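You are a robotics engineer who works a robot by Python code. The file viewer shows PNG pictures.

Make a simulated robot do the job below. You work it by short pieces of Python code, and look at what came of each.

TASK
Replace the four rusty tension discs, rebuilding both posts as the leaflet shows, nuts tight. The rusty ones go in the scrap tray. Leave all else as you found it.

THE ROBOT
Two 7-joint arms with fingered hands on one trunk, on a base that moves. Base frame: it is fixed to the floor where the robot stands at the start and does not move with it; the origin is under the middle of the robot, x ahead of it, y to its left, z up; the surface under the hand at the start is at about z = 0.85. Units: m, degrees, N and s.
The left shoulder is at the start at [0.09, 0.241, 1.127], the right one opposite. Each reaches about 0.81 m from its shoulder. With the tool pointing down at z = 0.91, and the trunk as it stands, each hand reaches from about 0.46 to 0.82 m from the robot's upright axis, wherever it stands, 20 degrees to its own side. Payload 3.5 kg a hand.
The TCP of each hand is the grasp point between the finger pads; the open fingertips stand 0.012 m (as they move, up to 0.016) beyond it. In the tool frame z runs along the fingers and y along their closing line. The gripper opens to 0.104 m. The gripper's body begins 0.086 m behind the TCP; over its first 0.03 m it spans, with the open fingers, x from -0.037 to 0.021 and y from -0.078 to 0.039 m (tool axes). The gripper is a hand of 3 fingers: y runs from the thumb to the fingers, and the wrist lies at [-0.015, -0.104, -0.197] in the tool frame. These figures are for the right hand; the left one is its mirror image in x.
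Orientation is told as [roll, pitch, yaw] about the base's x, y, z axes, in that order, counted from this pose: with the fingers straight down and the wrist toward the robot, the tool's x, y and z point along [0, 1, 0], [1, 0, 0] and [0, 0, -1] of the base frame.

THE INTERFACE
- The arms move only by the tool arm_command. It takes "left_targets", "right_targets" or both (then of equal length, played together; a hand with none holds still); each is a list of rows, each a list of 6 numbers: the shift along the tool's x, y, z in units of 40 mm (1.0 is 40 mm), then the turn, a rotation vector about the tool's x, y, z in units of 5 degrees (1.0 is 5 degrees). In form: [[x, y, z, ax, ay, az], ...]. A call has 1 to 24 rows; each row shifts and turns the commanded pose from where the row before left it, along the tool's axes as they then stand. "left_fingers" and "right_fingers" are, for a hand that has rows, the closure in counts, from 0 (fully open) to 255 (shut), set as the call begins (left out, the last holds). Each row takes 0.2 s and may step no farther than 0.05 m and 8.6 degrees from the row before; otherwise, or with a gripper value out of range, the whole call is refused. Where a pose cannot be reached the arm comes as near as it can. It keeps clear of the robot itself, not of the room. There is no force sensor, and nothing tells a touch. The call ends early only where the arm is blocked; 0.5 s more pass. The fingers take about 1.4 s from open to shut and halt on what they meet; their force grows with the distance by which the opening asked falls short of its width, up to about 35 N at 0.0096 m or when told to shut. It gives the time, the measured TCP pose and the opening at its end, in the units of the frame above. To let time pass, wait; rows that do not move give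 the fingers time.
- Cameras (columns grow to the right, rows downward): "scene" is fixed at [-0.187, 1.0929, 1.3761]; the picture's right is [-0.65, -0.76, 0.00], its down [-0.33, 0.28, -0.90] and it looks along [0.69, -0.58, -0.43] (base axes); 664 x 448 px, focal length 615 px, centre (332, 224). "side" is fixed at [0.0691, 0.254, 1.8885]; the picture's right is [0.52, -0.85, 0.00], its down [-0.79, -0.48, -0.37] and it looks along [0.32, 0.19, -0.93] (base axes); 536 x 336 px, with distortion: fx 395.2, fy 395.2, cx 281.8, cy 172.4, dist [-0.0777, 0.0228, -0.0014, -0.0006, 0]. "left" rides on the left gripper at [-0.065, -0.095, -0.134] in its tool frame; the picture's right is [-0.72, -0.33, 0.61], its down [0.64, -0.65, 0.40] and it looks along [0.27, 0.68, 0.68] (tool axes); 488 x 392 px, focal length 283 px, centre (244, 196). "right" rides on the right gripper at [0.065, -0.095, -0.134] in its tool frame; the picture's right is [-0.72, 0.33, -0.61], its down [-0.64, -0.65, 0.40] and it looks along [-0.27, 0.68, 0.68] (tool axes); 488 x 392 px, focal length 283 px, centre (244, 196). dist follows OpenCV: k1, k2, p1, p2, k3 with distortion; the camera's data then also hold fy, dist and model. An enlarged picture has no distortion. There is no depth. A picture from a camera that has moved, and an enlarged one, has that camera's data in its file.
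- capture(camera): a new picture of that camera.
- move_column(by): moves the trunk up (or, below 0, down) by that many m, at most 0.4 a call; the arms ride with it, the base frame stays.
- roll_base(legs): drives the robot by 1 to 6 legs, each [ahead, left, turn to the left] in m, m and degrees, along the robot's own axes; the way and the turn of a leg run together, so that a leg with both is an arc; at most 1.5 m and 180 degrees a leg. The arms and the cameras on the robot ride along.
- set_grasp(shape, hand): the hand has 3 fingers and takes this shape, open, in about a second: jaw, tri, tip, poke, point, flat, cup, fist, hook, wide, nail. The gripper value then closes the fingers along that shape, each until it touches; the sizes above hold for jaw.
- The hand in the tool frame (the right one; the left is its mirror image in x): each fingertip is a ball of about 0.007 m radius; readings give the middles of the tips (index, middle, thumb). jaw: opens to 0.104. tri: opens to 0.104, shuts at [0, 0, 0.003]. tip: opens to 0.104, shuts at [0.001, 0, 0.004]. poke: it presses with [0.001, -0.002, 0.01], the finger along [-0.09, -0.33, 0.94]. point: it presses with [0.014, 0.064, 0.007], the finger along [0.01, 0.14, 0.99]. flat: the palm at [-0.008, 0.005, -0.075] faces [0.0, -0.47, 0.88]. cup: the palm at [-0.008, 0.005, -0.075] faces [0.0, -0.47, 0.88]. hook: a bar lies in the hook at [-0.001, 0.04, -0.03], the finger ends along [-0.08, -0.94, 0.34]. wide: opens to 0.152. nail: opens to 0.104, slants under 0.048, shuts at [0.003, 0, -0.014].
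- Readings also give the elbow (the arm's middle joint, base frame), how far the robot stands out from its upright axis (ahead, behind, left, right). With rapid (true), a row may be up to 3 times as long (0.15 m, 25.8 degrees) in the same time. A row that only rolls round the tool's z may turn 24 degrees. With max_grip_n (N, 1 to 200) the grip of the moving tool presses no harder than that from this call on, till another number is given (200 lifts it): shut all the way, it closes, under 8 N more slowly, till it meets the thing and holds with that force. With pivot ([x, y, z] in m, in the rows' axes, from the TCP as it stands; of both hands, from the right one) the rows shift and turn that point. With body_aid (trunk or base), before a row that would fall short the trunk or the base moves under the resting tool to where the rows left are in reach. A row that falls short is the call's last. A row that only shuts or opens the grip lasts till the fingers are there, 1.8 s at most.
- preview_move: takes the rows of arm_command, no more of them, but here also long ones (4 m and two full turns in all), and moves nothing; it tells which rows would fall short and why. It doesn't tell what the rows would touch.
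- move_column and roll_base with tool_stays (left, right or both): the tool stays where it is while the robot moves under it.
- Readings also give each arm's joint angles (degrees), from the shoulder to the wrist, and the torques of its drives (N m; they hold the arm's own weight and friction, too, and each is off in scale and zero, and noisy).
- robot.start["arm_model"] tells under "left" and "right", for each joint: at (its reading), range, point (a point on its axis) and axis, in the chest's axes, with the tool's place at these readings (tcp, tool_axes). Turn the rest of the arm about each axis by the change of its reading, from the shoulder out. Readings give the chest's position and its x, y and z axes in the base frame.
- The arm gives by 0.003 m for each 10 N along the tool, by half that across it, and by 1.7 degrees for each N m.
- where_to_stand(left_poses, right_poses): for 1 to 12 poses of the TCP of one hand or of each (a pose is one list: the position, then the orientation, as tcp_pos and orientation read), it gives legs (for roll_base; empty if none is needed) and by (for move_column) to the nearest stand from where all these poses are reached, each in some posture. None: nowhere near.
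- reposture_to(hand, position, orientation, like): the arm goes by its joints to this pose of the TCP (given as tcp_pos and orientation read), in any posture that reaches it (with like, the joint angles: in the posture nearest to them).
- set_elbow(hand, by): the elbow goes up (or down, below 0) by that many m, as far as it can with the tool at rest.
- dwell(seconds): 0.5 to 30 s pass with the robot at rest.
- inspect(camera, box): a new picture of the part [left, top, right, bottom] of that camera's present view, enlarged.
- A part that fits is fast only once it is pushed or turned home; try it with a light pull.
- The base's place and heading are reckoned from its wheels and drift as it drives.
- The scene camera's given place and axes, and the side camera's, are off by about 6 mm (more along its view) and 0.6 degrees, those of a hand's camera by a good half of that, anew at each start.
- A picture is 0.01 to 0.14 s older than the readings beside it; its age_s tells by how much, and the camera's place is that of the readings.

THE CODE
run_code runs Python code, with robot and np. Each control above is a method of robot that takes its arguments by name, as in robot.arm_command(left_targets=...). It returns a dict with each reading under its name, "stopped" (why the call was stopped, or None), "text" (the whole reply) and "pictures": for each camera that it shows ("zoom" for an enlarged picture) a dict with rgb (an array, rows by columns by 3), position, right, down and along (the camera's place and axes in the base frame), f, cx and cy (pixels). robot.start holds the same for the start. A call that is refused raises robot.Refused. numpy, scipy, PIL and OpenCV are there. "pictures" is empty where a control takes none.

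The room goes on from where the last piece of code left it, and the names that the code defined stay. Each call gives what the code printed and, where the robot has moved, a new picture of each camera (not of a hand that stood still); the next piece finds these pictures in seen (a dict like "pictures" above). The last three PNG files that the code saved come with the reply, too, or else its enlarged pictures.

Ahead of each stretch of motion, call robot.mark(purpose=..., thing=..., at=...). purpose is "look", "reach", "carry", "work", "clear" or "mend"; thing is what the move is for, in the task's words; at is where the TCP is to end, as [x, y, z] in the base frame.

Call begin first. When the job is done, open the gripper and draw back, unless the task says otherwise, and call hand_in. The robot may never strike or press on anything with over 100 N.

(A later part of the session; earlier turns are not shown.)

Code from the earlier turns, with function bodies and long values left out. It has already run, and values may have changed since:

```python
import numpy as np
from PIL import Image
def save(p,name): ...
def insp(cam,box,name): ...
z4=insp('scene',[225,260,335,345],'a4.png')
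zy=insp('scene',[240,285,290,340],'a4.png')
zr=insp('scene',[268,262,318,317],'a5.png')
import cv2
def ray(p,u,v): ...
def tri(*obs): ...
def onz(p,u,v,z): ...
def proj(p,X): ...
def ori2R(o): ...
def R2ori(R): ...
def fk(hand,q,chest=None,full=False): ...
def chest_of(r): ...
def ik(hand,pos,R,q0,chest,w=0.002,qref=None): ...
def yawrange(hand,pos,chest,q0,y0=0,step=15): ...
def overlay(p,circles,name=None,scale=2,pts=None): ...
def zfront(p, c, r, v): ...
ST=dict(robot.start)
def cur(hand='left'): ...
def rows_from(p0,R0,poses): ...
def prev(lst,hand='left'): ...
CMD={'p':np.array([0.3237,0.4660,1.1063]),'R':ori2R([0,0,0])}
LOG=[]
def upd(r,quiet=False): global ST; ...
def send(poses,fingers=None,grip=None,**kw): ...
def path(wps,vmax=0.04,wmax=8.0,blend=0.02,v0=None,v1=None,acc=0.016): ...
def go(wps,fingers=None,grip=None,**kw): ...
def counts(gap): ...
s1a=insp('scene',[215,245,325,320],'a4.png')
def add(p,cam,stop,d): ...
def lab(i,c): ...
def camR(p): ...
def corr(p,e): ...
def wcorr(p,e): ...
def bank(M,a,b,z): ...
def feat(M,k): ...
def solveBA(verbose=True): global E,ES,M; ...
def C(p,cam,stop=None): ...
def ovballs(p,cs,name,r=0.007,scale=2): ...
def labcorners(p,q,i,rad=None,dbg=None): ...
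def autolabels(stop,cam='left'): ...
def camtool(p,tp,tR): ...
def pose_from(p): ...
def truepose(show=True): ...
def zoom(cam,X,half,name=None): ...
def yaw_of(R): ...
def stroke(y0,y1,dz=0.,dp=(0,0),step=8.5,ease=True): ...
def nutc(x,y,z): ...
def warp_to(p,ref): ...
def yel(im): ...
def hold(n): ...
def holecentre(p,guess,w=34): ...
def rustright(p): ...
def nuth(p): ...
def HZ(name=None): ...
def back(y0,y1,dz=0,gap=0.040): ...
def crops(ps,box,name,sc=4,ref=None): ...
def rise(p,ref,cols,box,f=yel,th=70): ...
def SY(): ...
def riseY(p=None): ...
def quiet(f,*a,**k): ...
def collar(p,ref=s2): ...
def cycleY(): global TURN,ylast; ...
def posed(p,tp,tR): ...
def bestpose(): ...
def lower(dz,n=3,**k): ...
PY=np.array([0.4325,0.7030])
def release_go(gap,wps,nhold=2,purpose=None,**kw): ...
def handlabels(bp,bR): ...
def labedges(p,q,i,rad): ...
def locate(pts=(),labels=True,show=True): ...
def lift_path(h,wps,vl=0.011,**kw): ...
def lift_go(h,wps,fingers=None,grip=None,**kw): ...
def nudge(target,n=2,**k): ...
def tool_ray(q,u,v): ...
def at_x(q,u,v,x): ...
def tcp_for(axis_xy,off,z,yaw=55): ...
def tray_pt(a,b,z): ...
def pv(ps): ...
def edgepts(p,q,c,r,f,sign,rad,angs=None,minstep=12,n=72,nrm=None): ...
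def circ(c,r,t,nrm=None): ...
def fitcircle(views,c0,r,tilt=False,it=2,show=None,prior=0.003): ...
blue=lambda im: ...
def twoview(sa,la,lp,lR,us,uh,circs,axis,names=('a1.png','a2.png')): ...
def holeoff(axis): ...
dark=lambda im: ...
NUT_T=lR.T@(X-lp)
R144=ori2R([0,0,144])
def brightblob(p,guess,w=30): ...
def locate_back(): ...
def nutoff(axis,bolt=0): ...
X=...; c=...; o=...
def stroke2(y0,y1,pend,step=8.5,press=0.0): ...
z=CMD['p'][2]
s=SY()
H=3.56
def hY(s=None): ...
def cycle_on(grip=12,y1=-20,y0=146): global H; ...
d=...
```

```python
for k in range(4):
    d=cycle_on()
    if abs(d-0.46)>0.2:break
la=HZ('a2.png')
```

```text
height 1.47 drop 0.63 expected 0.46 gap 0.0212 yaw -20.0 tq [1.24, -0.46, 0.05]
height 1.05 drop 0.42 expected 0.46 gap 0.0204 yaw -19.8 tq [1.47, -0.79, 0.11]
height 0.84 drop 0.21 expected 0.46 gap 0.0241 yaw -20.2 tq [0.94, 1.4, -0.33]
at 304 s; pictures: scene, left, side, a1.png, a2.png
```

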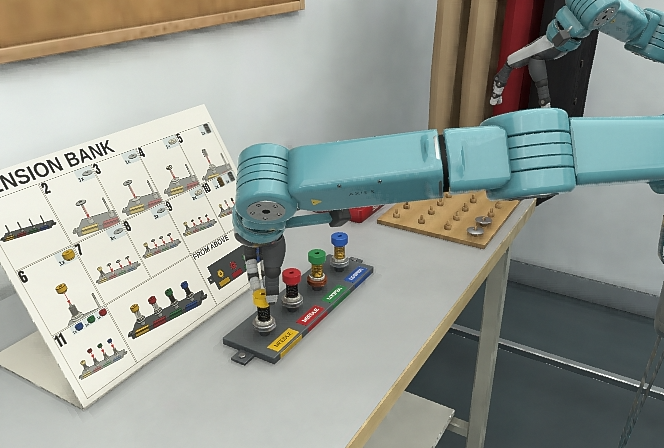

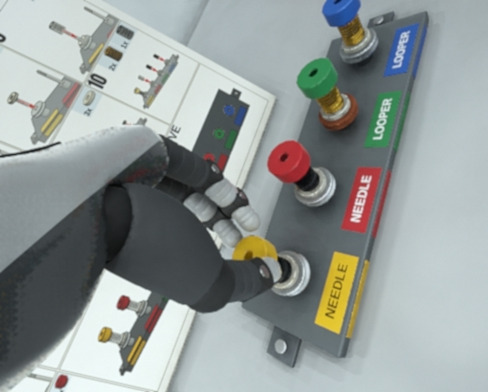

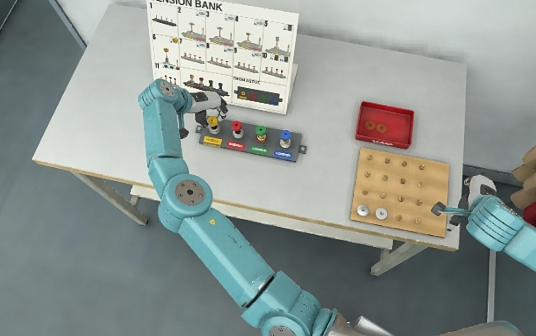

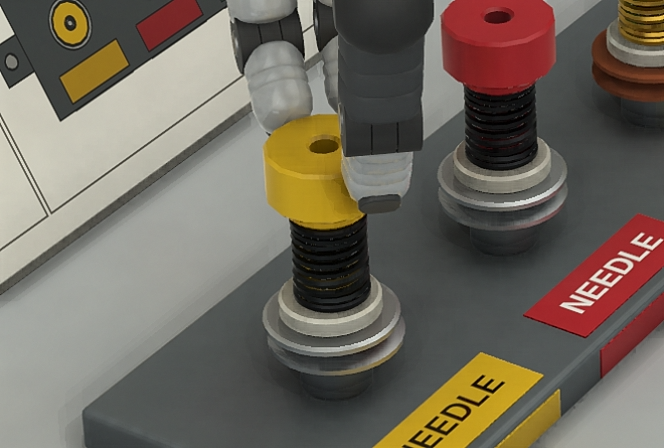

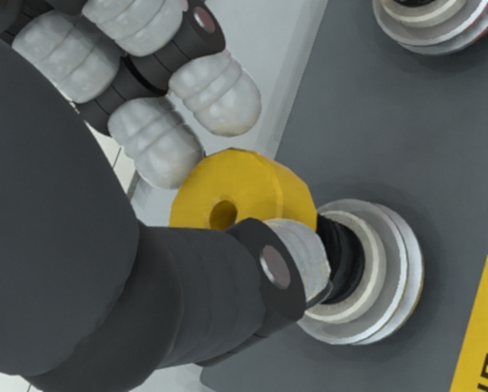

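```python
for i in range(100,len(LOG)):
    l=LOG[i];print(i,l['t'],np.round(R2ori(l['cR'])[2]),l['cp'],'err',np.round((l['p']-l['cp'])*1000,1),np.round(R2ori(l['R']),1),l['gap'],l['q'],l['chest'][0])
print(ST['text'])
lp,lR=locate()
```

```text
100 234.0 144.0 [0.4316 0.7016 0.9265] err [2.  0.5 1.6] [ -0.2   0.2 144.3] 0.0205 [-59.6 124.4  39.   36.3  92.4 -96.5 118. ] [ 0.071  -0.0002  1.1275]
101 238.8 -20.0 [0.4306 0.7041 0.9244] err [ 0.8 -1.   4.1] [  0.2  -0.3 -19.5] 0.0199 [-37.1 103.   22.   37.2 154.  -68.8 -76.8] [ 0.0708 -0.0005  1.1275]
102 243.2 146.0 [0.4315 0.7031 0.9256] err [ 0.9 -0.2  2.7] [  0.2   0.1 146. ] 0.0392 [-60.7 127.1  33.5  31.5  99.  -95.8 116.3] [0.0718 0.     1.1261]
103 244.5 146.0 [0.4315 0.7031 0.9256] err [0.  0.4 2.7] [  0.2   0.1 146.4] 0.0197 [-61.2 127.4  33.6  30.6  99.3 -96.1 116.2] [0.0715 0.0002 1.1261]
104 249.4 -20.0 [0.4311 0.7038 0.9248] err [ 1.  -0.7  3.3] [  0.3  -0.2 -20. ] 0.0199 [-36.4 103.7  20.   36.9 155.5 -69.  -77.4] [ 0.0726 -0.0015  1.1256]
105 253.8 146.0 [0.4315 0.7031 0.9251] err [ 1.2 -1.6  2.6] [  0.    0.  146.4] 0.0406 [-61.5 127.4  33.6  31.1  99.3 -95.8 116.9] [0.0713 0.0007 1.1297]
106 255.1 146.0 [0.4315 0.7031 0.9251] err [ 1.1 -1.7  2.4] [  0.   -0.2 146.2] 0.0235 [-61.2 127.3  33.5  31.6  99.1 -95.7 117. ] [0.0713 0.0008 1.1297]
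107 260.0 -20.0 [0.4311 0.7038 0.9243] err [0.8 0.  4.6] [  0.1   0.2 -20. ] 0.021 [-39.3 104.1  22.   35.9 155.8 -69.3 -77.7] [0.0711 0.0011 1.1295]
108 264.5 146.0 [0.4315 0.7031 0.9246] err [ 0.8 -2.1  4.4] [  0.3   0.1 146. ] 0.0383 [-60.2 127.4  31.7  32.3 100.5 -95.4 117.1] [0.0708 0.0005 1.1268]
109 266.1 146.0 [0.4315 0.7031 0.9246] err [ 1.5 -2.2  3.2] [  0.3   0.1 145.9] 0.0192 [-60.  127.2  31.6  32.5 100.3 -95.3 117.1] [0.0711 0.0006 1.1267]
110 271.2 -20.0 [0.4311 0.7038 0.9238] err [ 0.9 -1.7  3.7] [  0.1   0.  -19.9] 0.0199 [-36.7 103.5  20.6  37.5 154.6 -68.7 -76.9] [0.0709 0.0008 1.1263]
111 275.6 146.0 [0.4315 0.7031 0.9241] err [ 1.4 -2.7  4.1] [  0.2   0.2 146.1] 0.0399 [-61.  127.9  31.9  30.6 101.  -95.5 116.2] [0.0709 0.0005 1.1269]
112 276.9 146.0 [0.4315 0.7031 0.9241] err [ 2.6 -0.2  4.9] [  0.1   0.1 146. ] 0.024 [-60.9 127.8  31.8  30.8 100.8 -95.4 116.2] [0.0709 0.0007 1.1269]
113 281.8 -20.0 [0.4311 0.7038 0.9233] err [ 1.5 -2.3  5.5] [ -0.    0.2 -20. ] 0.0212 [-36.6 103.6  20.3  37.5 154.7 -68.7 -76.8] [0.0715 0.0005 1.1285]
114 286.2 146.0 [0.4315 0.7031 0.9235] err [ 3.5 -2.9  5.8] [ -0.1  -0.2 146. ] 0.0402 [-60.3 127.1  33.9  32.6  98.2 -96.  117.5] [ 0.0718 -0.0007  1.1271]
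115 287.9 146.0 [0.4315 0.7031 0.9235] err [ 2.7 -1.3  5.1] [ -0.1  -0.2 145.9] 0.0238 [-60.2 127.   33.9  32.8  98.1 -96.  117.6] [ 0.0714 -0.0005  1.1272]
116 292.7 -20.0 [0.4311 0.7038 0.9227] err [ 0.8 -1.7  5.8] [  0.2   0.1 -19.8] 0.0204 [-36.9 103.1  22.4  37.6 152.9 -68.8 -76.2] [0.0708 0.     1.1271]
117 297.0 146.0 [0.4315 0.7031 0.9231] err [ 2.6 -4.7  6.7] [  0.1   0.3 146. ] 0.0407 [-61.5 127.2  35.   31.9  98.2 -96.  117.3] [0.0712 0.0014 1.1301]
118 298.8 146.0 [0.4315 0.7031 0.9231] err [ 2.7 -4.4  6.8] [  0.1   0.2 145.9] 0.0245 [-61.3 127.1  34.9  32.1  98.1 -95.9 117.3] [0.0713 0.0014 1.1301]
119 303.7 -20.0 [0.4311 0.7038 0.9223] err [-0.3 -4.3  8.8] [ -0.    0.3 -20.2] 0.0241 [-34.4 103.1  20.   38.8 152.6 -68.8 -75.8] [ 0.0703 -0.0014  1.1267]
t: 303.7
left_tcp_pos: [0.4308, 0.6995, 0.931]
left_orientation: [0.0, 0.3, -20.2]
left_finger_gap: 0.0241
left_shape: tri
left_fingertips: [[-0.0081, 0.019, 0.0022], [0.0087, 0.019, 0.0034], [-0.0047, -0.0172, 0.0035]]
left_joint angles: [-34.4, 103.1, 20.0, 38.8, 152.6, -68.8, -75.8]
left_joint torques: [6.73, 9.63, 6.16, -3.19, 0.94, 1.4, -0.33]
left_elbow: [0.1674, 0.5316, 1.1582]
right_tcp_pos: [0.4954, 0.0464, 1.0672]
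right_orientation: [0.0, 0.0, 0.1]
right_finger_gap: 0.1034
right_shape: jaw
right_fingertips: [[0.0055, 0.0581, 0.0027], [-0.0117, 0.0586, 0.0041], [0.0006, -0.0595, 0.0021]]
right_joint angles: [111.6, 4.4, -73.7, 96.6, -116.1, 105.5, -95.3]
right_joint torques: [10.77, 1.92, 4.98, -1.46, -0.58, -0.09, 0.04]
right_elbow: [0.3873, -0.2373, 1.1841]
left joints allow a turn about the tool's z of: [0.0, 0.0]
trunk travel left (down, up): [-0.222, 0.532]
robot x, y, heading: [-0.0049, 0.0023, -0.0]
stands out: [0.571, 0.24, 0.803, 0.304]
chest position: [0.0703, -0.0014, 1.1267]
chest axes: [[0.9801, 0.0002, -0.1984], [-0.0001, 1.0, 0.0004], [0.1984, -0.0003, 0.9801]]
   located [0.4315 0.6989 0.93  ] [ -0.     0.37 -20.29] sd mm [0.14 0.1  0.23] edges 12 rms 0.2 loc-cmd mm [ 0.38 -4.94  7.79]
at 304 s; pictures: 630_zoom.png, 631_zoom.png, 632_zoom.png
```

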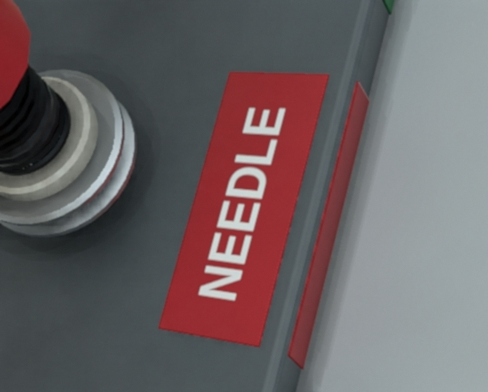

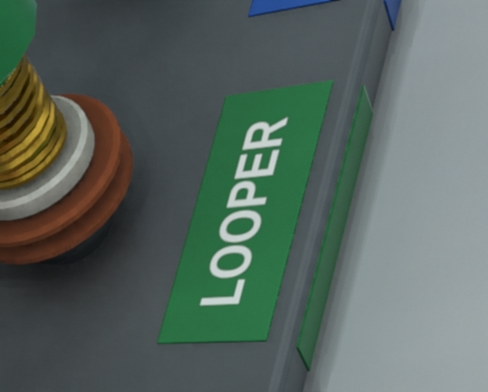

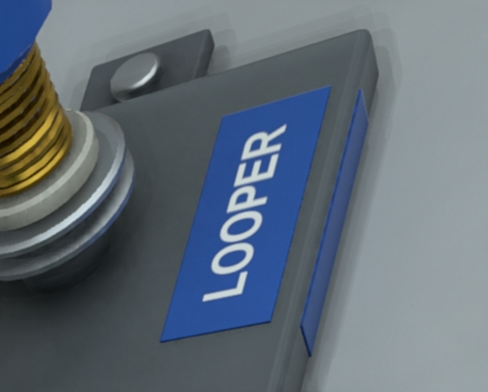

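```python
robot.mark(purpose='mend',thing='yellow nut',at=[0.4325,0.703,0.9245])
NB=np.array([0.0011,-0.0008,0.0018])
def rebase(lp):
    CMD['p']=lp-NB
rebase(lp);Rm=CMD['R']
tg=np.r_[PY,0.9246]-NB;c=CMD['p'].copy()
send(hold(1)+[(c+(tg-c)*u,Rm) for u in(0.4,0.85,1)],fingers=counts(0.042))
lp,lR=locate();s=SY();print('rise',riseY(s));save(s,'a1.png');la=HZ('a2.png')
```

```text
#120 t 305.9 stopped None | cmd [0.4314 0.7038 0.9228] [  0.   0. -20.] meas [0.4352 0.7066 0.9243] [0.1, 0.2, -20.1] err mm [3.8 2.8 1.5]
   gap 0.0414 tips [[-0.0093, 0.0279, 0.0041], [0.0096, 0.0285, 0.0042], [0.0, -0.0297, 0.0033]] q [-46.4, 104.2, 30.7, 33.3, 154.1, -70.5, -77.9] tq [7.59, 6.74, 4.44, -3.66, 0.54, 0.07, -0.12]
   located [0.4358 0.7046 0.9244] [  0.11   0.19 -20.19] sd mm [0.12 0.07 0.2 ] edges 16 rms 0.17 loc-cmd mm [4.37 0.78 1.64]
rise [0.98 0.93]
at 306 s; pictures: scene, left, side, a1.png, a2.png
```

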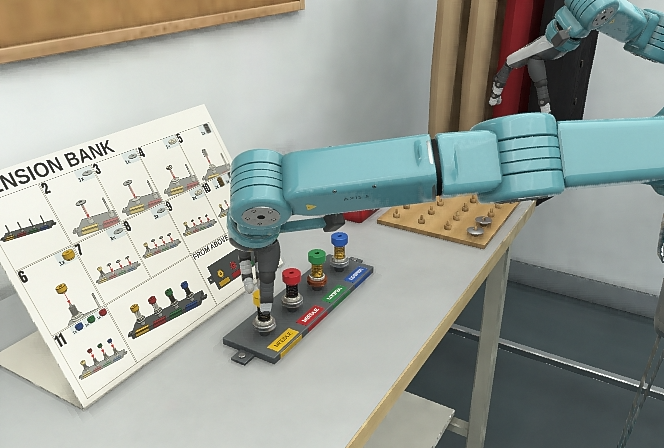

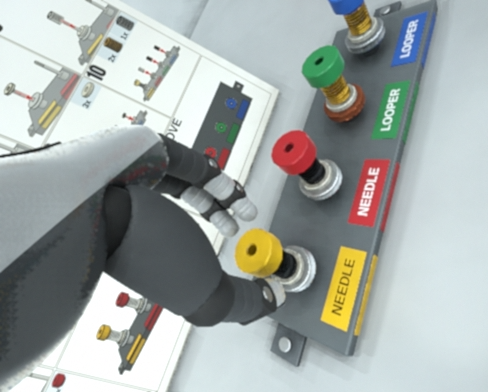

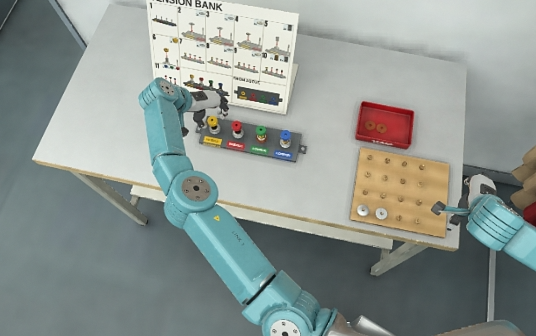

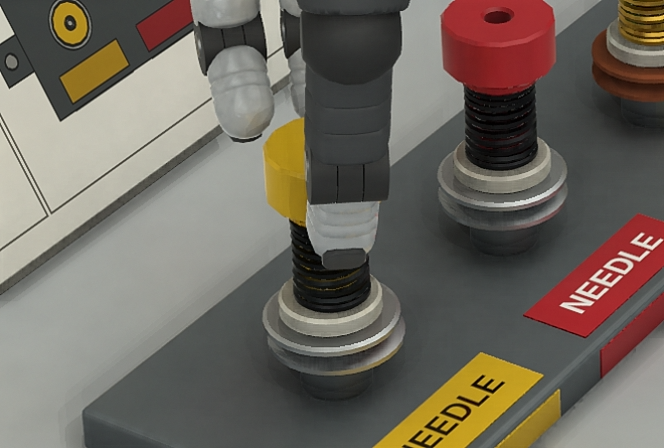

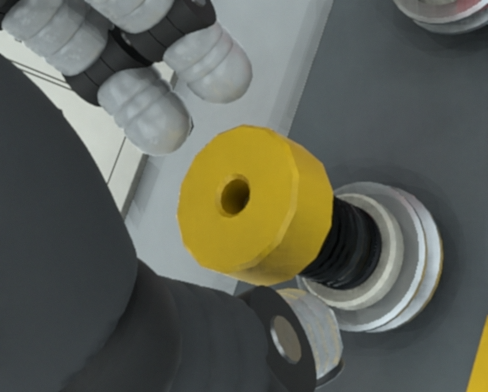

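```python
H=0.92
def roll(y0,y1,step=8.5): return stroke(y0,y1,step=step)
def regrip(y_to,tg,gap=0.040,opened=False):
    yc=yaw_of(CMD['R']);c=CMD['p'].copy();ps=[] if opened else hold(2)
    if np.linalg.norm(tg-c)>0.0003:
        ps.append((tg,CMD['R']));CMD['p']=tg
    ps+=stroke(yc,y_to,step=17);CMD['p']=c
    return send(ps,fingers=counts(gap))
rebase(lp)
robot.mark(purpose='work',thing='yellow nut',at=[0.4325,0.703,0.924])
regrip(146,np.r_[PY,0.9238+H*0.001]-NB,gap=0.042,opened=True)
NUT_T=np.array([0,0.0003,-0.002])
lp,lR,X,o=nutoff(PY)
```

```text
#121 t 309.0 stopped None | cmd [0.4314 0.7038 0.9229] [  0.   0. 146.] meas [0.4328 0.7013 0.925 ] [-0.1, 0.0, 146.0] err mm [ 1.4 -2.5  2.1]
   gap 0.0414 tips [[-0.0093, 0.0279, 0.0041], [0.0096, 0.0285, 0.0042], [0.0, -0.0297, 0.0033]] q [-62.1, 125.9, 38.7, 32.9, 94.6, -96.4, 118.0] tq [12.51, 1.87, 3.0, -3.94, -0.63, -0.14, -0.09]
   located [0.4334 0.7021 0.9241] [ -0.15   0.03 145.94] sd mm [0.28 0.15 0.41] edges 1 rms 0.2 loc-cmd mm [ 2.03 -1.65  1.15]
   nut top [0.4332 0.7023 0.9261] off mm [ 0.68 -0.69] hole px [215.3 186.4]
at 309 s; pictures: scene, left, side, 644_zoom.png, 648_zoom.png, 649_zoom.png
```

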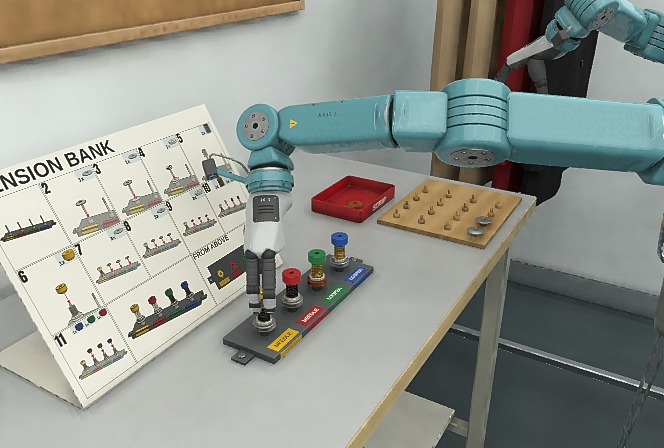

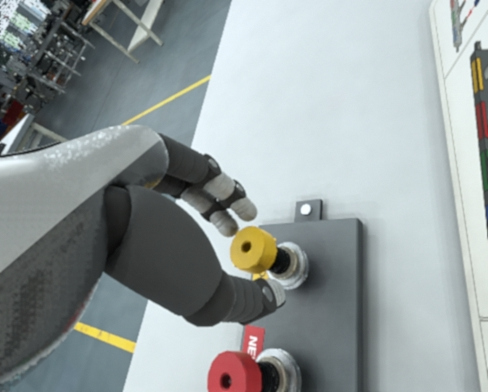

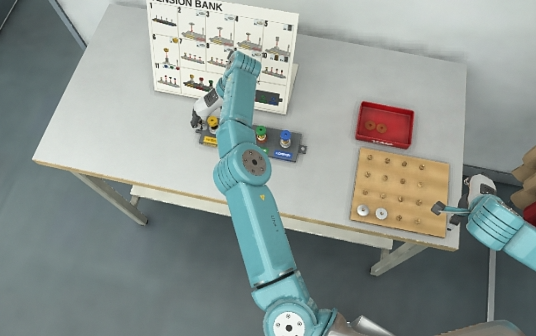

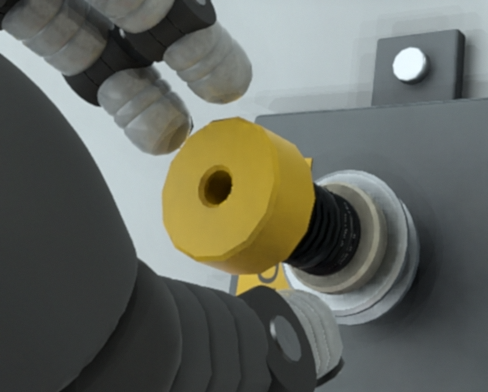

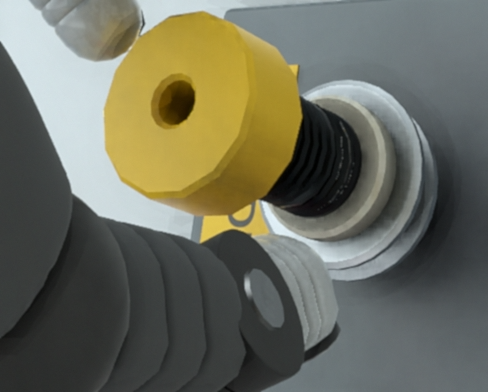

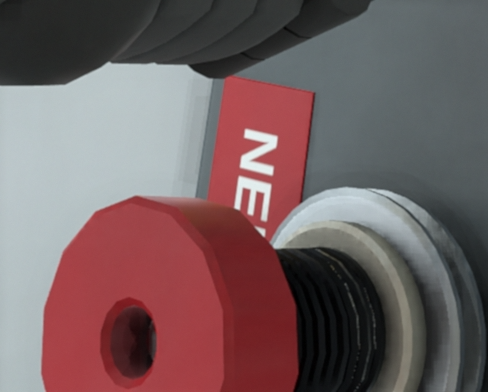

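```python
send(hold(1),fingers=255,grip=14)
send(roll(146,-20));s=SY();print('rise',riseY(s))
regrip(146,CMD['p']+[0,0,-0.0004])
send(hold(1),fingers=255,grip=28)
send(roll(146,-20));s=SY();print('rise',riseY(s));save(s,'a1.png');la=HZ('a2.png')
```

```text
#122 t 310.7 stopped None | cmd [0.4314 0.7038 0.9229] [  0.   0. 146.] meas [0.4314 0.7018 0.9238] [-0.2, -0.2, 145.8] err mm [ 0.  -2.   0.9]
   gap 0.0198 tips [[-0.009, 0.0163, 0.0042], [0.0092, 0.017, 0.0033], [-0.0006, -0.0185, 0.0033]] q [-62.0, 125.8, 38.6, 33.1, 94.4, -96.3, 118.0] tq [12.23, 3.22, 3.5, -4.61, -0.44, -0.08, -0.1]
#123 t 315.5 stopped None | cmd [0.4314 0.7038 0.9229] [  0.   0. -20.] meas [0.4314 0.7019 0.9238] [0.4, -0.3, -20.0] err mm [ 0.  -1.9  0.9]
   gap 0.0194 tips [[-0.009, 0.0163, 0.0042], [0.0096, 0.0164, 0.0043], [-0.0006, -0.0185, 0.0033]] q [-37.5, 102.5, 23.0, 38.3, 152.8, -68.0, -76.8] tq [7.67, 9.38, 5.78, -1.47, 1.2, -0.71, 0.17]
rise [0.52 0.56]
#124 t 319.8 stopped None | cmd [0.4314 0.7038 0.9225] [  0.   0. 146.] meas [0.4327 0.7017 0.926 ] [0.1, 0.2, 146.0] err mm [ 1.3 -2.1  3.5]
   gap 0.0402 tips [[-0.009, 0.0267, 0.004], [0.0088, 0.0276, 0.0043], [-0.0002, -0.028, 0.0032]] q [-61.4, 126.2, 37.2, 32.6, 96.0, -96.4, 117.5] tq [12.41, 2.21, 3.01, -4.13, -0.69, -0.13, -0.09]
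#125 t 321.2 stopped None | cmd [0.4314 0.7038 0.9225] [  0.   0. 146.] meas [0.4312 0.7019 0.925 ] [0.1, 0.1, 145.9] err mm [-0.2 -1.9  2.5]
   gap 0.0227 tips [[-0.0097, 0.0172, 0.0028], [0.0089, 0.0155, 0.0045], [-0.0003, -0.0184, 0.0024]] q [-61.3, 126.0, 37.1, 32.9, 95.8, -96.3, 117.5] tq [11.8, 3.09, 3.52, -4.86, -0.59, -0.16, -0.09]
#126 t 326.1 stopped None | cmd [0.4314 0.7038 0.9225] [  0.   0. -20.] meas [0.4313 0.7034 0.9248] [0.2, -0.2, -20.0] err mm [-0.1 -0.4  2.3]
   gap 0.0195 tips [[-0.0076, 0.017, 0.0031], [0.0111, 0.0162, 0.0036], [0.0008, -0.0171, 0.0019]] q [-37.8, 102.7, 23.3, 37.4, 153.2, -68.8, -77.0] tq [6.39, 8.86, 5.59, -1.48, 1.02, -0.66, 0.12]
rise [-0.09  0.04]
at 326 s; pictures: scene, left, side, a1.png, a2.png
```

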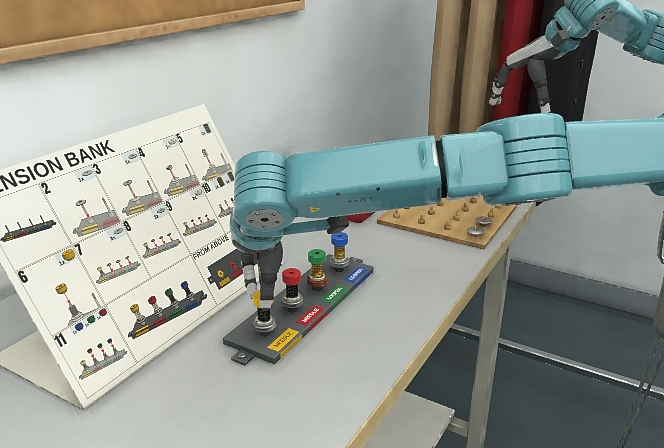

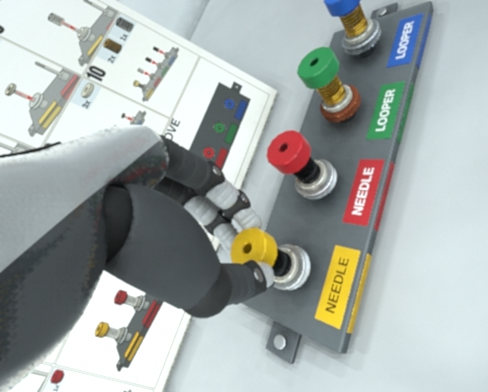

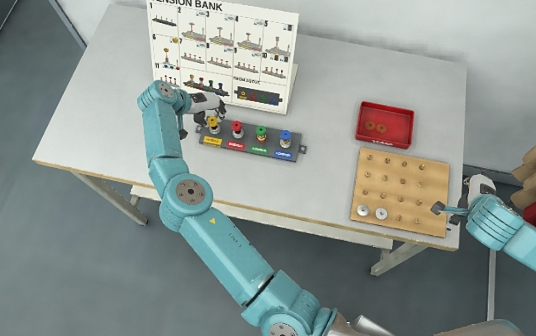

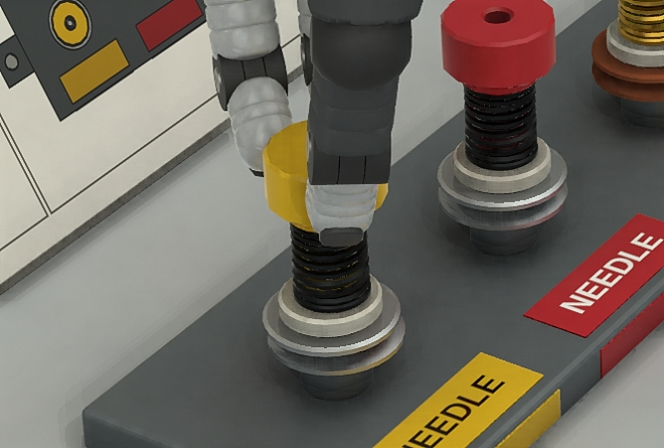

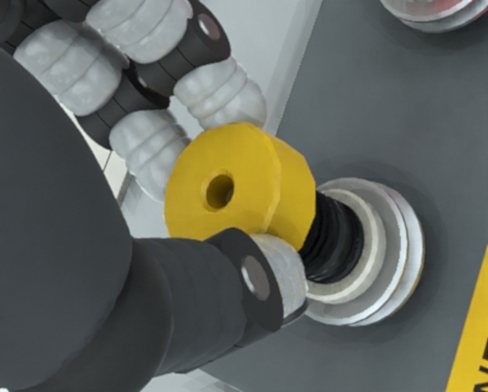

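```python
regrip(115,CMD['p']+[0,0,-0.0005])
send(hold(1),fingers=255,grip=32)
send(roll(115,62));t1=zoom('scene',np.r_[PY,0.92],22);h1=HZ()
send(stroke(62,52,step=8.5,ease=False));t2=zoom('scene',np.r_[PY,0.92],22);h2=HZ()
def pair(ps,name,box=None,sc=1):
    ims=[np.asarray(p['rgb']).astype('uint8') for p in ps]
    if box: ims=[i[box[1]:box[3],box[0]:box[2]] for i in ims]
    Image.fromarray(cv2.resize(np.hstack(ims),None,fx=sc,fy=sc,interpolation=cv2.INTER_CUBIC)).save(name)
pair([t1,t2],'a1.png',[130,60,530,400],2);pair([h1,h2],'a2.png',[140,100,340,300],3)
```

```text
#127 t 330.1 stopped None | cmd [0.4314 0.7038 0.922 ] [  0.   0. 115.] meas [0.4322 0.7014 0.9245] [0.0, 0.1, 114.9] err mm [ 0.8 -2.4  2.5]
   gap 0.0403 tips [[-0.0095, 0.027, 0.004], [0.0086, 0.0267, 0.0039], [0.0003, -0.0281, 0.0025]] q [-40.9, 110.6, 32.7, 66.3, 74.6, -86.4, 108.5] tq [8.88, 5.77, 5.5, -2.69, -0.71, -0.04, -0.14]
#128 t 331.8 stopped None | cmd [0.4314 0.7038 0.922 ] [  0.   0. 115.] meas [0.4325 0.7017 0.9231] [0.1, 0.0, 114.6] err mm [ 1.1 -2.1  1.1]
   gap 0.019 tips [[-0.009, 0.016, 0.0043], [0.0106, 0.0148, 0.0038], [0.0002, -0.0186, 0.0026]] q [-40.9, 110.5, 32.7, 66.4, 74.4, -86.3, 108.4] tq [9.79, 6.74, 5.98, -3.0, -0.47, -0.23, -0.12]
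#129 t 334.0 stopped None | cmd [0.4314 0.7038 0.922 ] [ 0.  0. 62.] meas [0.4322 0.7027 0.9241] [0.0, -0.2, 62.0] err mm [ 0.8 -1.1  2.1]
   gap 0.0177 tips [[-0.009, 0.016, 0.0043], [0.0076, 0.0149, 0.0043], [-0.002, -0.0173, 0.0021]] q [-17.7, 82.5, 36.5, 84.8, 52.7, -73.9, 54.8] tq [6.81, 10.09, 7.82, 3.13, 0.2, 0.84, -0.1]
#130 t 334.7 stopped None | cmd [0.4314 0.7038 0.922 ] [ 0.  0. 52.] meas [0.4324 0.7029 0.9242] [0.4, -0.4, 52.1] err mm [ 1.  -0.9  2.2]
   gap 0.0177 tips [[-0.009, 0.016, 0.0043], [0.0069, 0.0154, 0.0039], [-0.0013, -0.0185, 0.0014]] q [-19.3, 79.9, 40.7, 84.2, 55.7, -70.0, 42.1] tq [5.64, 10.04, 8.05, 4.67, 0.41, 0.98, -0.01]
at 335 s; pictures: scene, left, side, a1.png, a2.png
```

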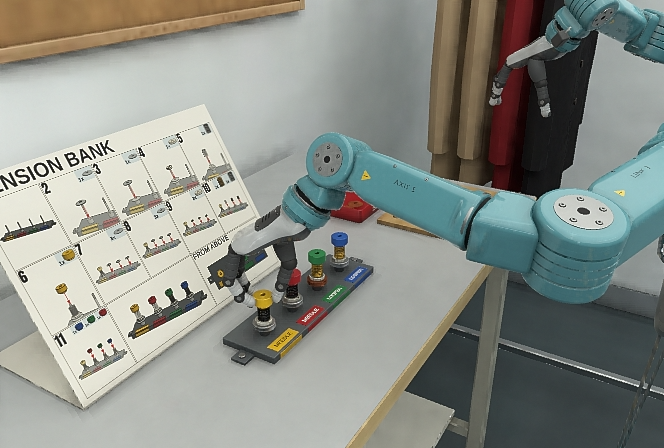

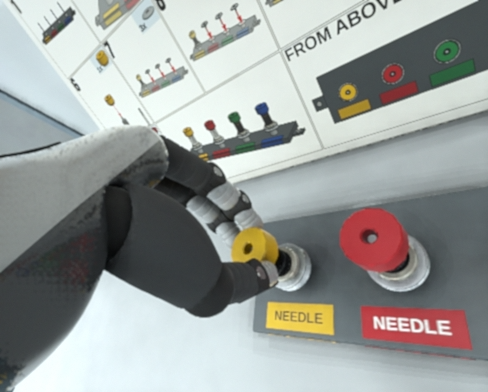

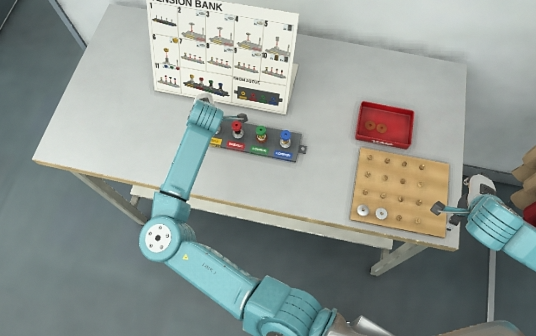

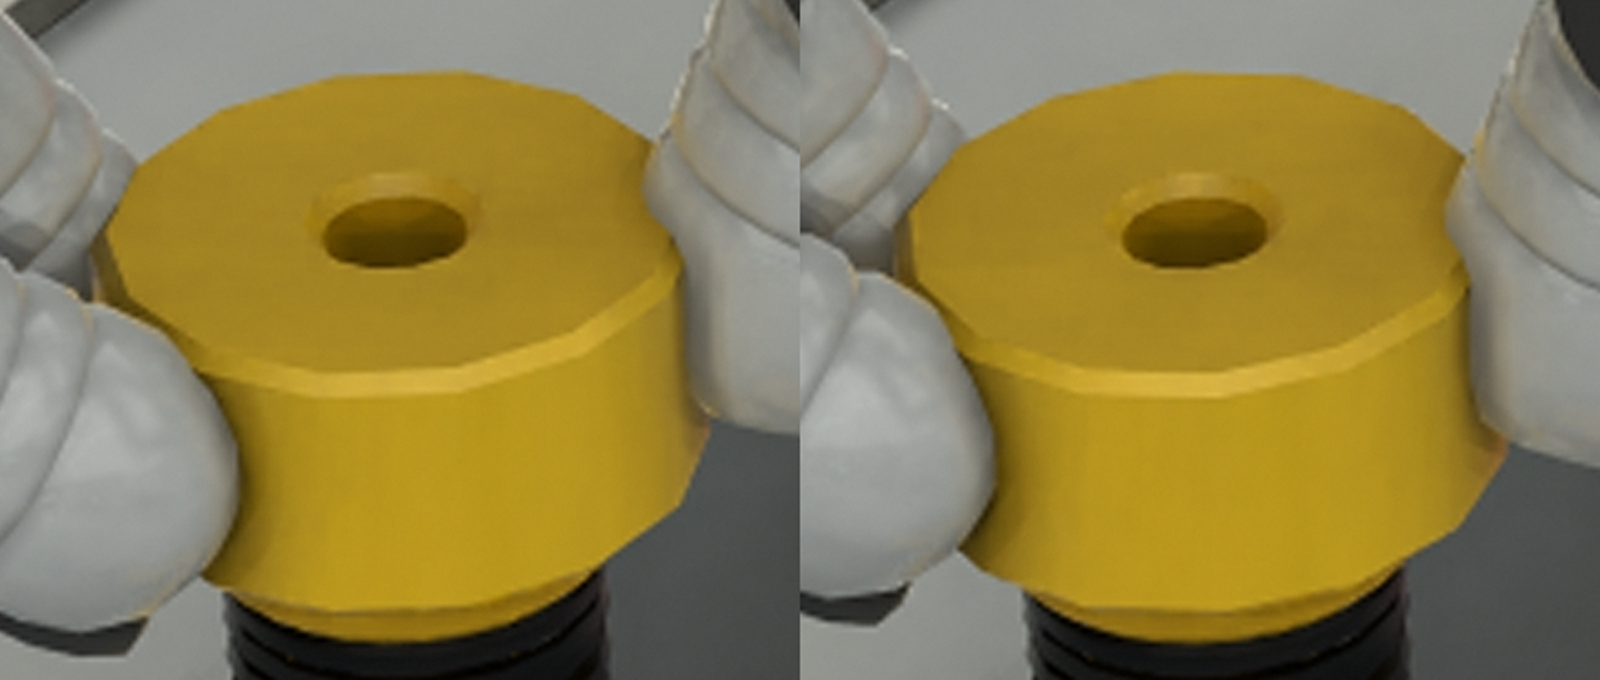

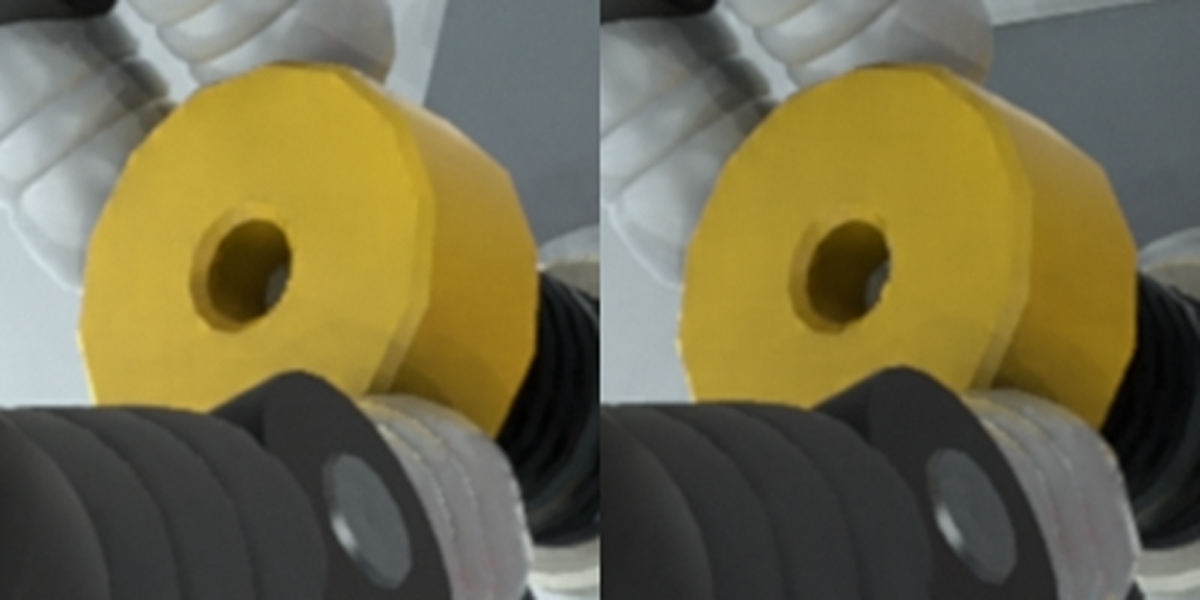

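```python
def polyphase(p,q,c,r,angs,f=yel,rad=None,N=14,show=None):
    dep=(np.array(c)-q['position'])@q['along'];rad=rad or 1.6*q['f']/dep*0.001
    e=edgepts(p,q,c,r,f,1,rad,angs=angs,minstep=25)
    P=np.array([onz(q,*a[1],c[2])[:2] for a in e])-np.array(c[:2]);th=np.arctan2(P[:,1],P[:,0]);rr=np.linalg.norm(P,axis=1)
    best=[]
    for ph in np.arange(0,360/N,0.25):
        d=((np.degrees(th)-ph)%(360/N))-180/N;m=r*np.cos(np.pi/N)/np.cos(np.radians(d))
        A=np.c_[np.ones_like(th),np.cos(th),np.sin(th)];w=np.ones_like(th)
        for _ in range(3):
            x=np.linalg.lstsq(A*w[:,None],(rr-m)*w,rcond=None)[0];res=rr-m-A@x;w=1/np.sqrt(1+(res/0.00006)**2)
        best.append((np.log1p((res/0.00006)**2).mean(),ph))
    best.sort();return round(best[0][1],1),round(best[0][0],2),round(best[-1][0],2),len(e)
def ph_scene(p,axis=PY,z=0.9255,f=yel,a0=-33,N=14): return polyphase(p,C(p,'scene'),np.r_[axis,z],0.0134,np.arange(a0-45,a0+45,1.),f=f,N=N)
for N in(12,14,16):print(N,ph_scene(zy,N=N),ph_scene(t1,N=N),ph_scene(t2,N=N))
send(stroke(52,32,step=7,ease=False));t3=zoom('scene',np.r_[PY,0.92],22);h3=HZ();print(ph_scene(t3))
pair([t2,t3],'a1.png',[130,60,530,400],2);pair([h2,h3],'a2.png',[140,100,340,300],3)
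```

```text
12 (np.float64(26.2), np.float64(1.28), np.float64(1.84), 90) (np.float64(7.0), np.float64(1.2), np.float64(1.93), 90) (np.float64(4.2), np.float64(1.18), np.float64(1.9), 90)
14 (np.float64(19.2), np.float64(0.42), np.float64(1.86), 90) (np.float64(3.2), np.float64(0.35), np.float64(1.92), 90) (np.float64(21.8), np.float64(0.29), np.float64(1.93), 90)
16 (np.float64(13.5), np.float64(0.63), np.float64(1.71), 90) (np.float64(20.8), np.float64(0.61), np.float64(1.78), 90) (np.float64(15.5), np.float64(0.55), np.float64(1.65), 90)
#131 t 335.7 stopped None | cmd [0.4314 0.7038 0.922 ] [ 0.  0. 32.] meas [0.4318 0.704  0.9242] [0.1, -0.4, 31.9] err mm [0.4 0.2 2.2]
   gap 0.0174 tips [[-0.009, 0.016, 0.0043], [0.008, 0.0146, 0.0038], [-0.0013, -0.0185, 0.0014]] q [-17.0, 77.2, 43.0, 78.8, 67.9, -64.8, 12.9] tq [5.18, 11.32, 7.28, 5.25, 0.85, 0.88, -0.02]
(np.float64(2.2), np.float64(0.28), np.float64(1.82), 90)
at 336 s; pictures: scene, left, side, a1.png, a2.png
```

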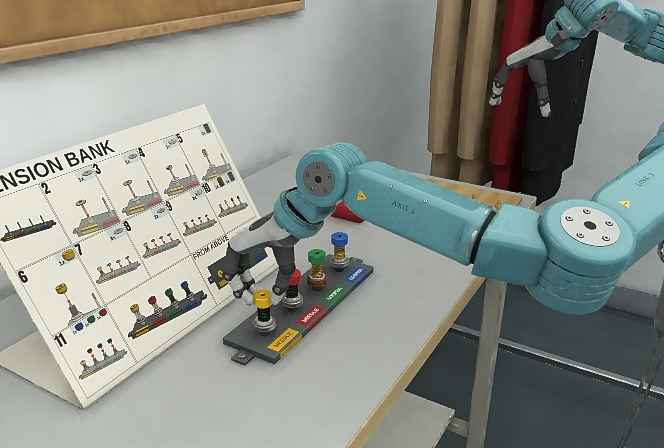

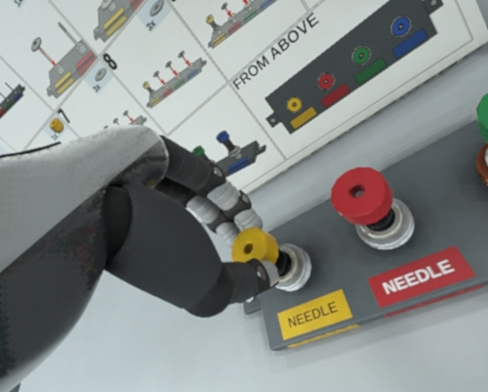

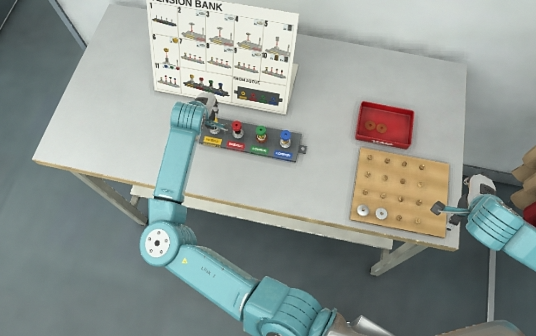

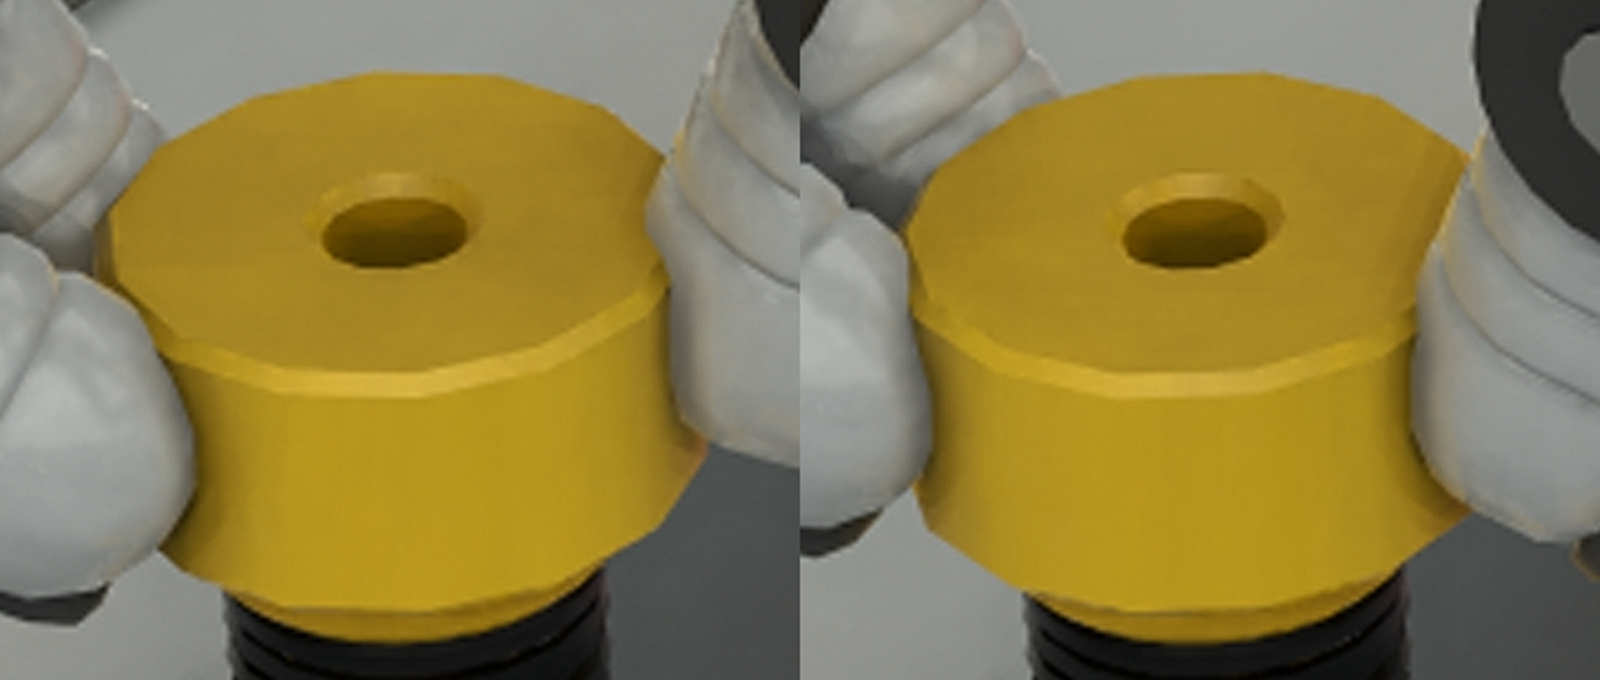

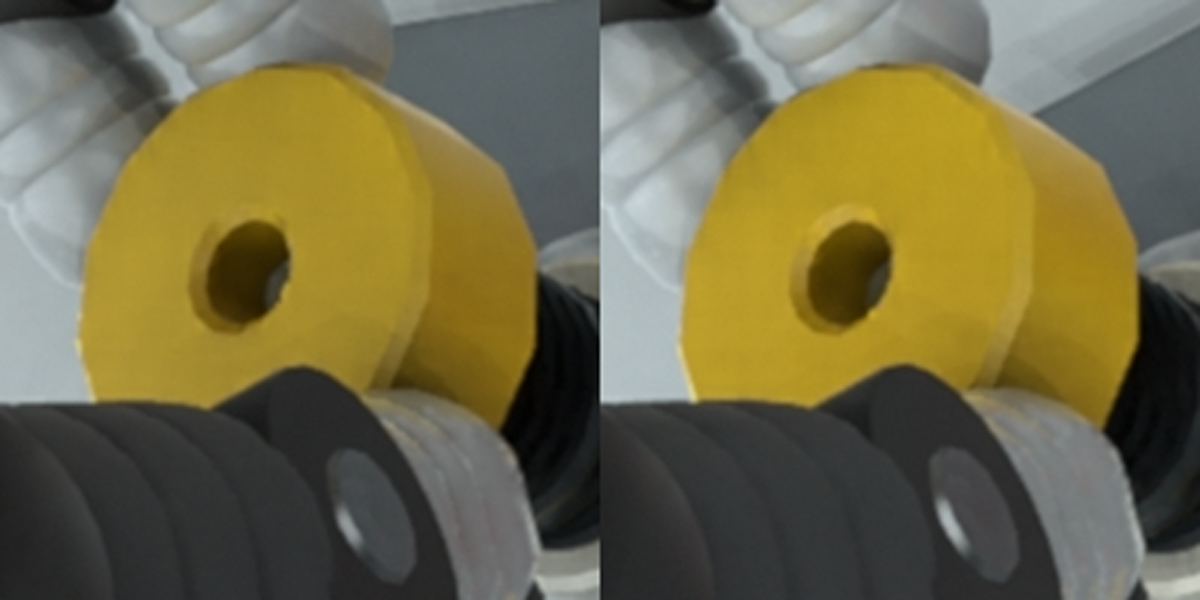

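```python
def holez(p,axis=PY):
    q=C(p,'scene');g=proj(q,np.r_[axis,0.925]);w=int(0.0055*q['f']/0.85)
    c=holecentre(p,g,w);from scipy.optimize import brentq
    return round(1000*(brentq(lambda z:proj(q,np.r_[axis,z])[1]-c[1],0.9,0.95)-0.925),3)
PR=feat(M,('N',1))[:2]
print('start',holez(zy),holez(z4),holez(s1a),holez(zr),'now',holez(t1),holez(t2),holez(t3))
now=robot.inspect(camera='scene',box=[240,285,290,340])['pictures']['zoom'];print(holez(now))
pair([zy,now],'a1.png',[200,20,450,430],3)
for i in range(122,len(LOG)):print(i,LOG[i]['tq'],LOG[i]['tips'].ravel())
```

```text
start 0.225 0.286 0.322 0.242 now 0.043 0.008 -0.005
0.058
122 [12.23  3.22  3.5  -4.61 -0.44 -0.08 -0.1 ] [-0.009   0.0163  0.0042  0.0092  0.017   0.0033 -0.0006 -0.0185  0.0033]
123 [ 7.67  9.38  5.78 -1.47  1.2  -0.71  0.17] [-0.009   0.0163  0.0042  0.0096  0.0164  0.0043 -0.0006 -0.0185  0.0033]
124 [12.41  2.21  3.01 -4.13 -0.69 -0.13 -0.09] [-0.009   0.0267  0.004   0.0088  0.0276  0.0043 -0.0002 -0.028   0.0032]
125 [11.8   3.09  3.52 -4.86 -0.59 -0.16 -0.09] [-0.0097  0.0172  0.0028  0.0089  0.0155  0.0045 -0.0003 -0.0184  0.0024]
126 [ 6.39  8.86  5.59 -1.48  1.02 -0.66  0.12] [-0.0076  0.017   0.0031  0.0111  0.0162  0.0036  0.0008 -0.0171  0.0019]
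127 [ 8.88  5.77  5.5  -2.69 -0.71 -0.04 -0.14] [-0.0095  0.027   0.004   0.0086  0.0267  0.0039  0.0003 -0.0281  0.0025]
128 [ 9.79  6.74  5.98 -3.   -0.47 -0.23 -0.12] [-0.009   0.016   0.0043  0.0106  0.0148  0.0038  0.0002 -0.0186  0.0026]
129 [ 6.81 10.09  7.82  3.13  0.2   0.84 -0.1 ] [-0.009   0.016   0.0043  0.0076  0.0149  0.0043 -0.002  -0.0173  0.0021]
130 [ 5.64 10.04  8.05  4.67  0.41  0.98 -0.01] [-0.009   0.016   0.0043  0.0069  0.0154  0.0039 -0.0013 -0.0185  0.0014]
131 [ 5.18 11.32  7.28  5.25  0.85  0.88 -0.02] [-0.009   0.016   0.0043  0.008   0.0146  0.0038 -0.0013 -0.0185  0.0014]
at 336 s; pictures: a1.png
```

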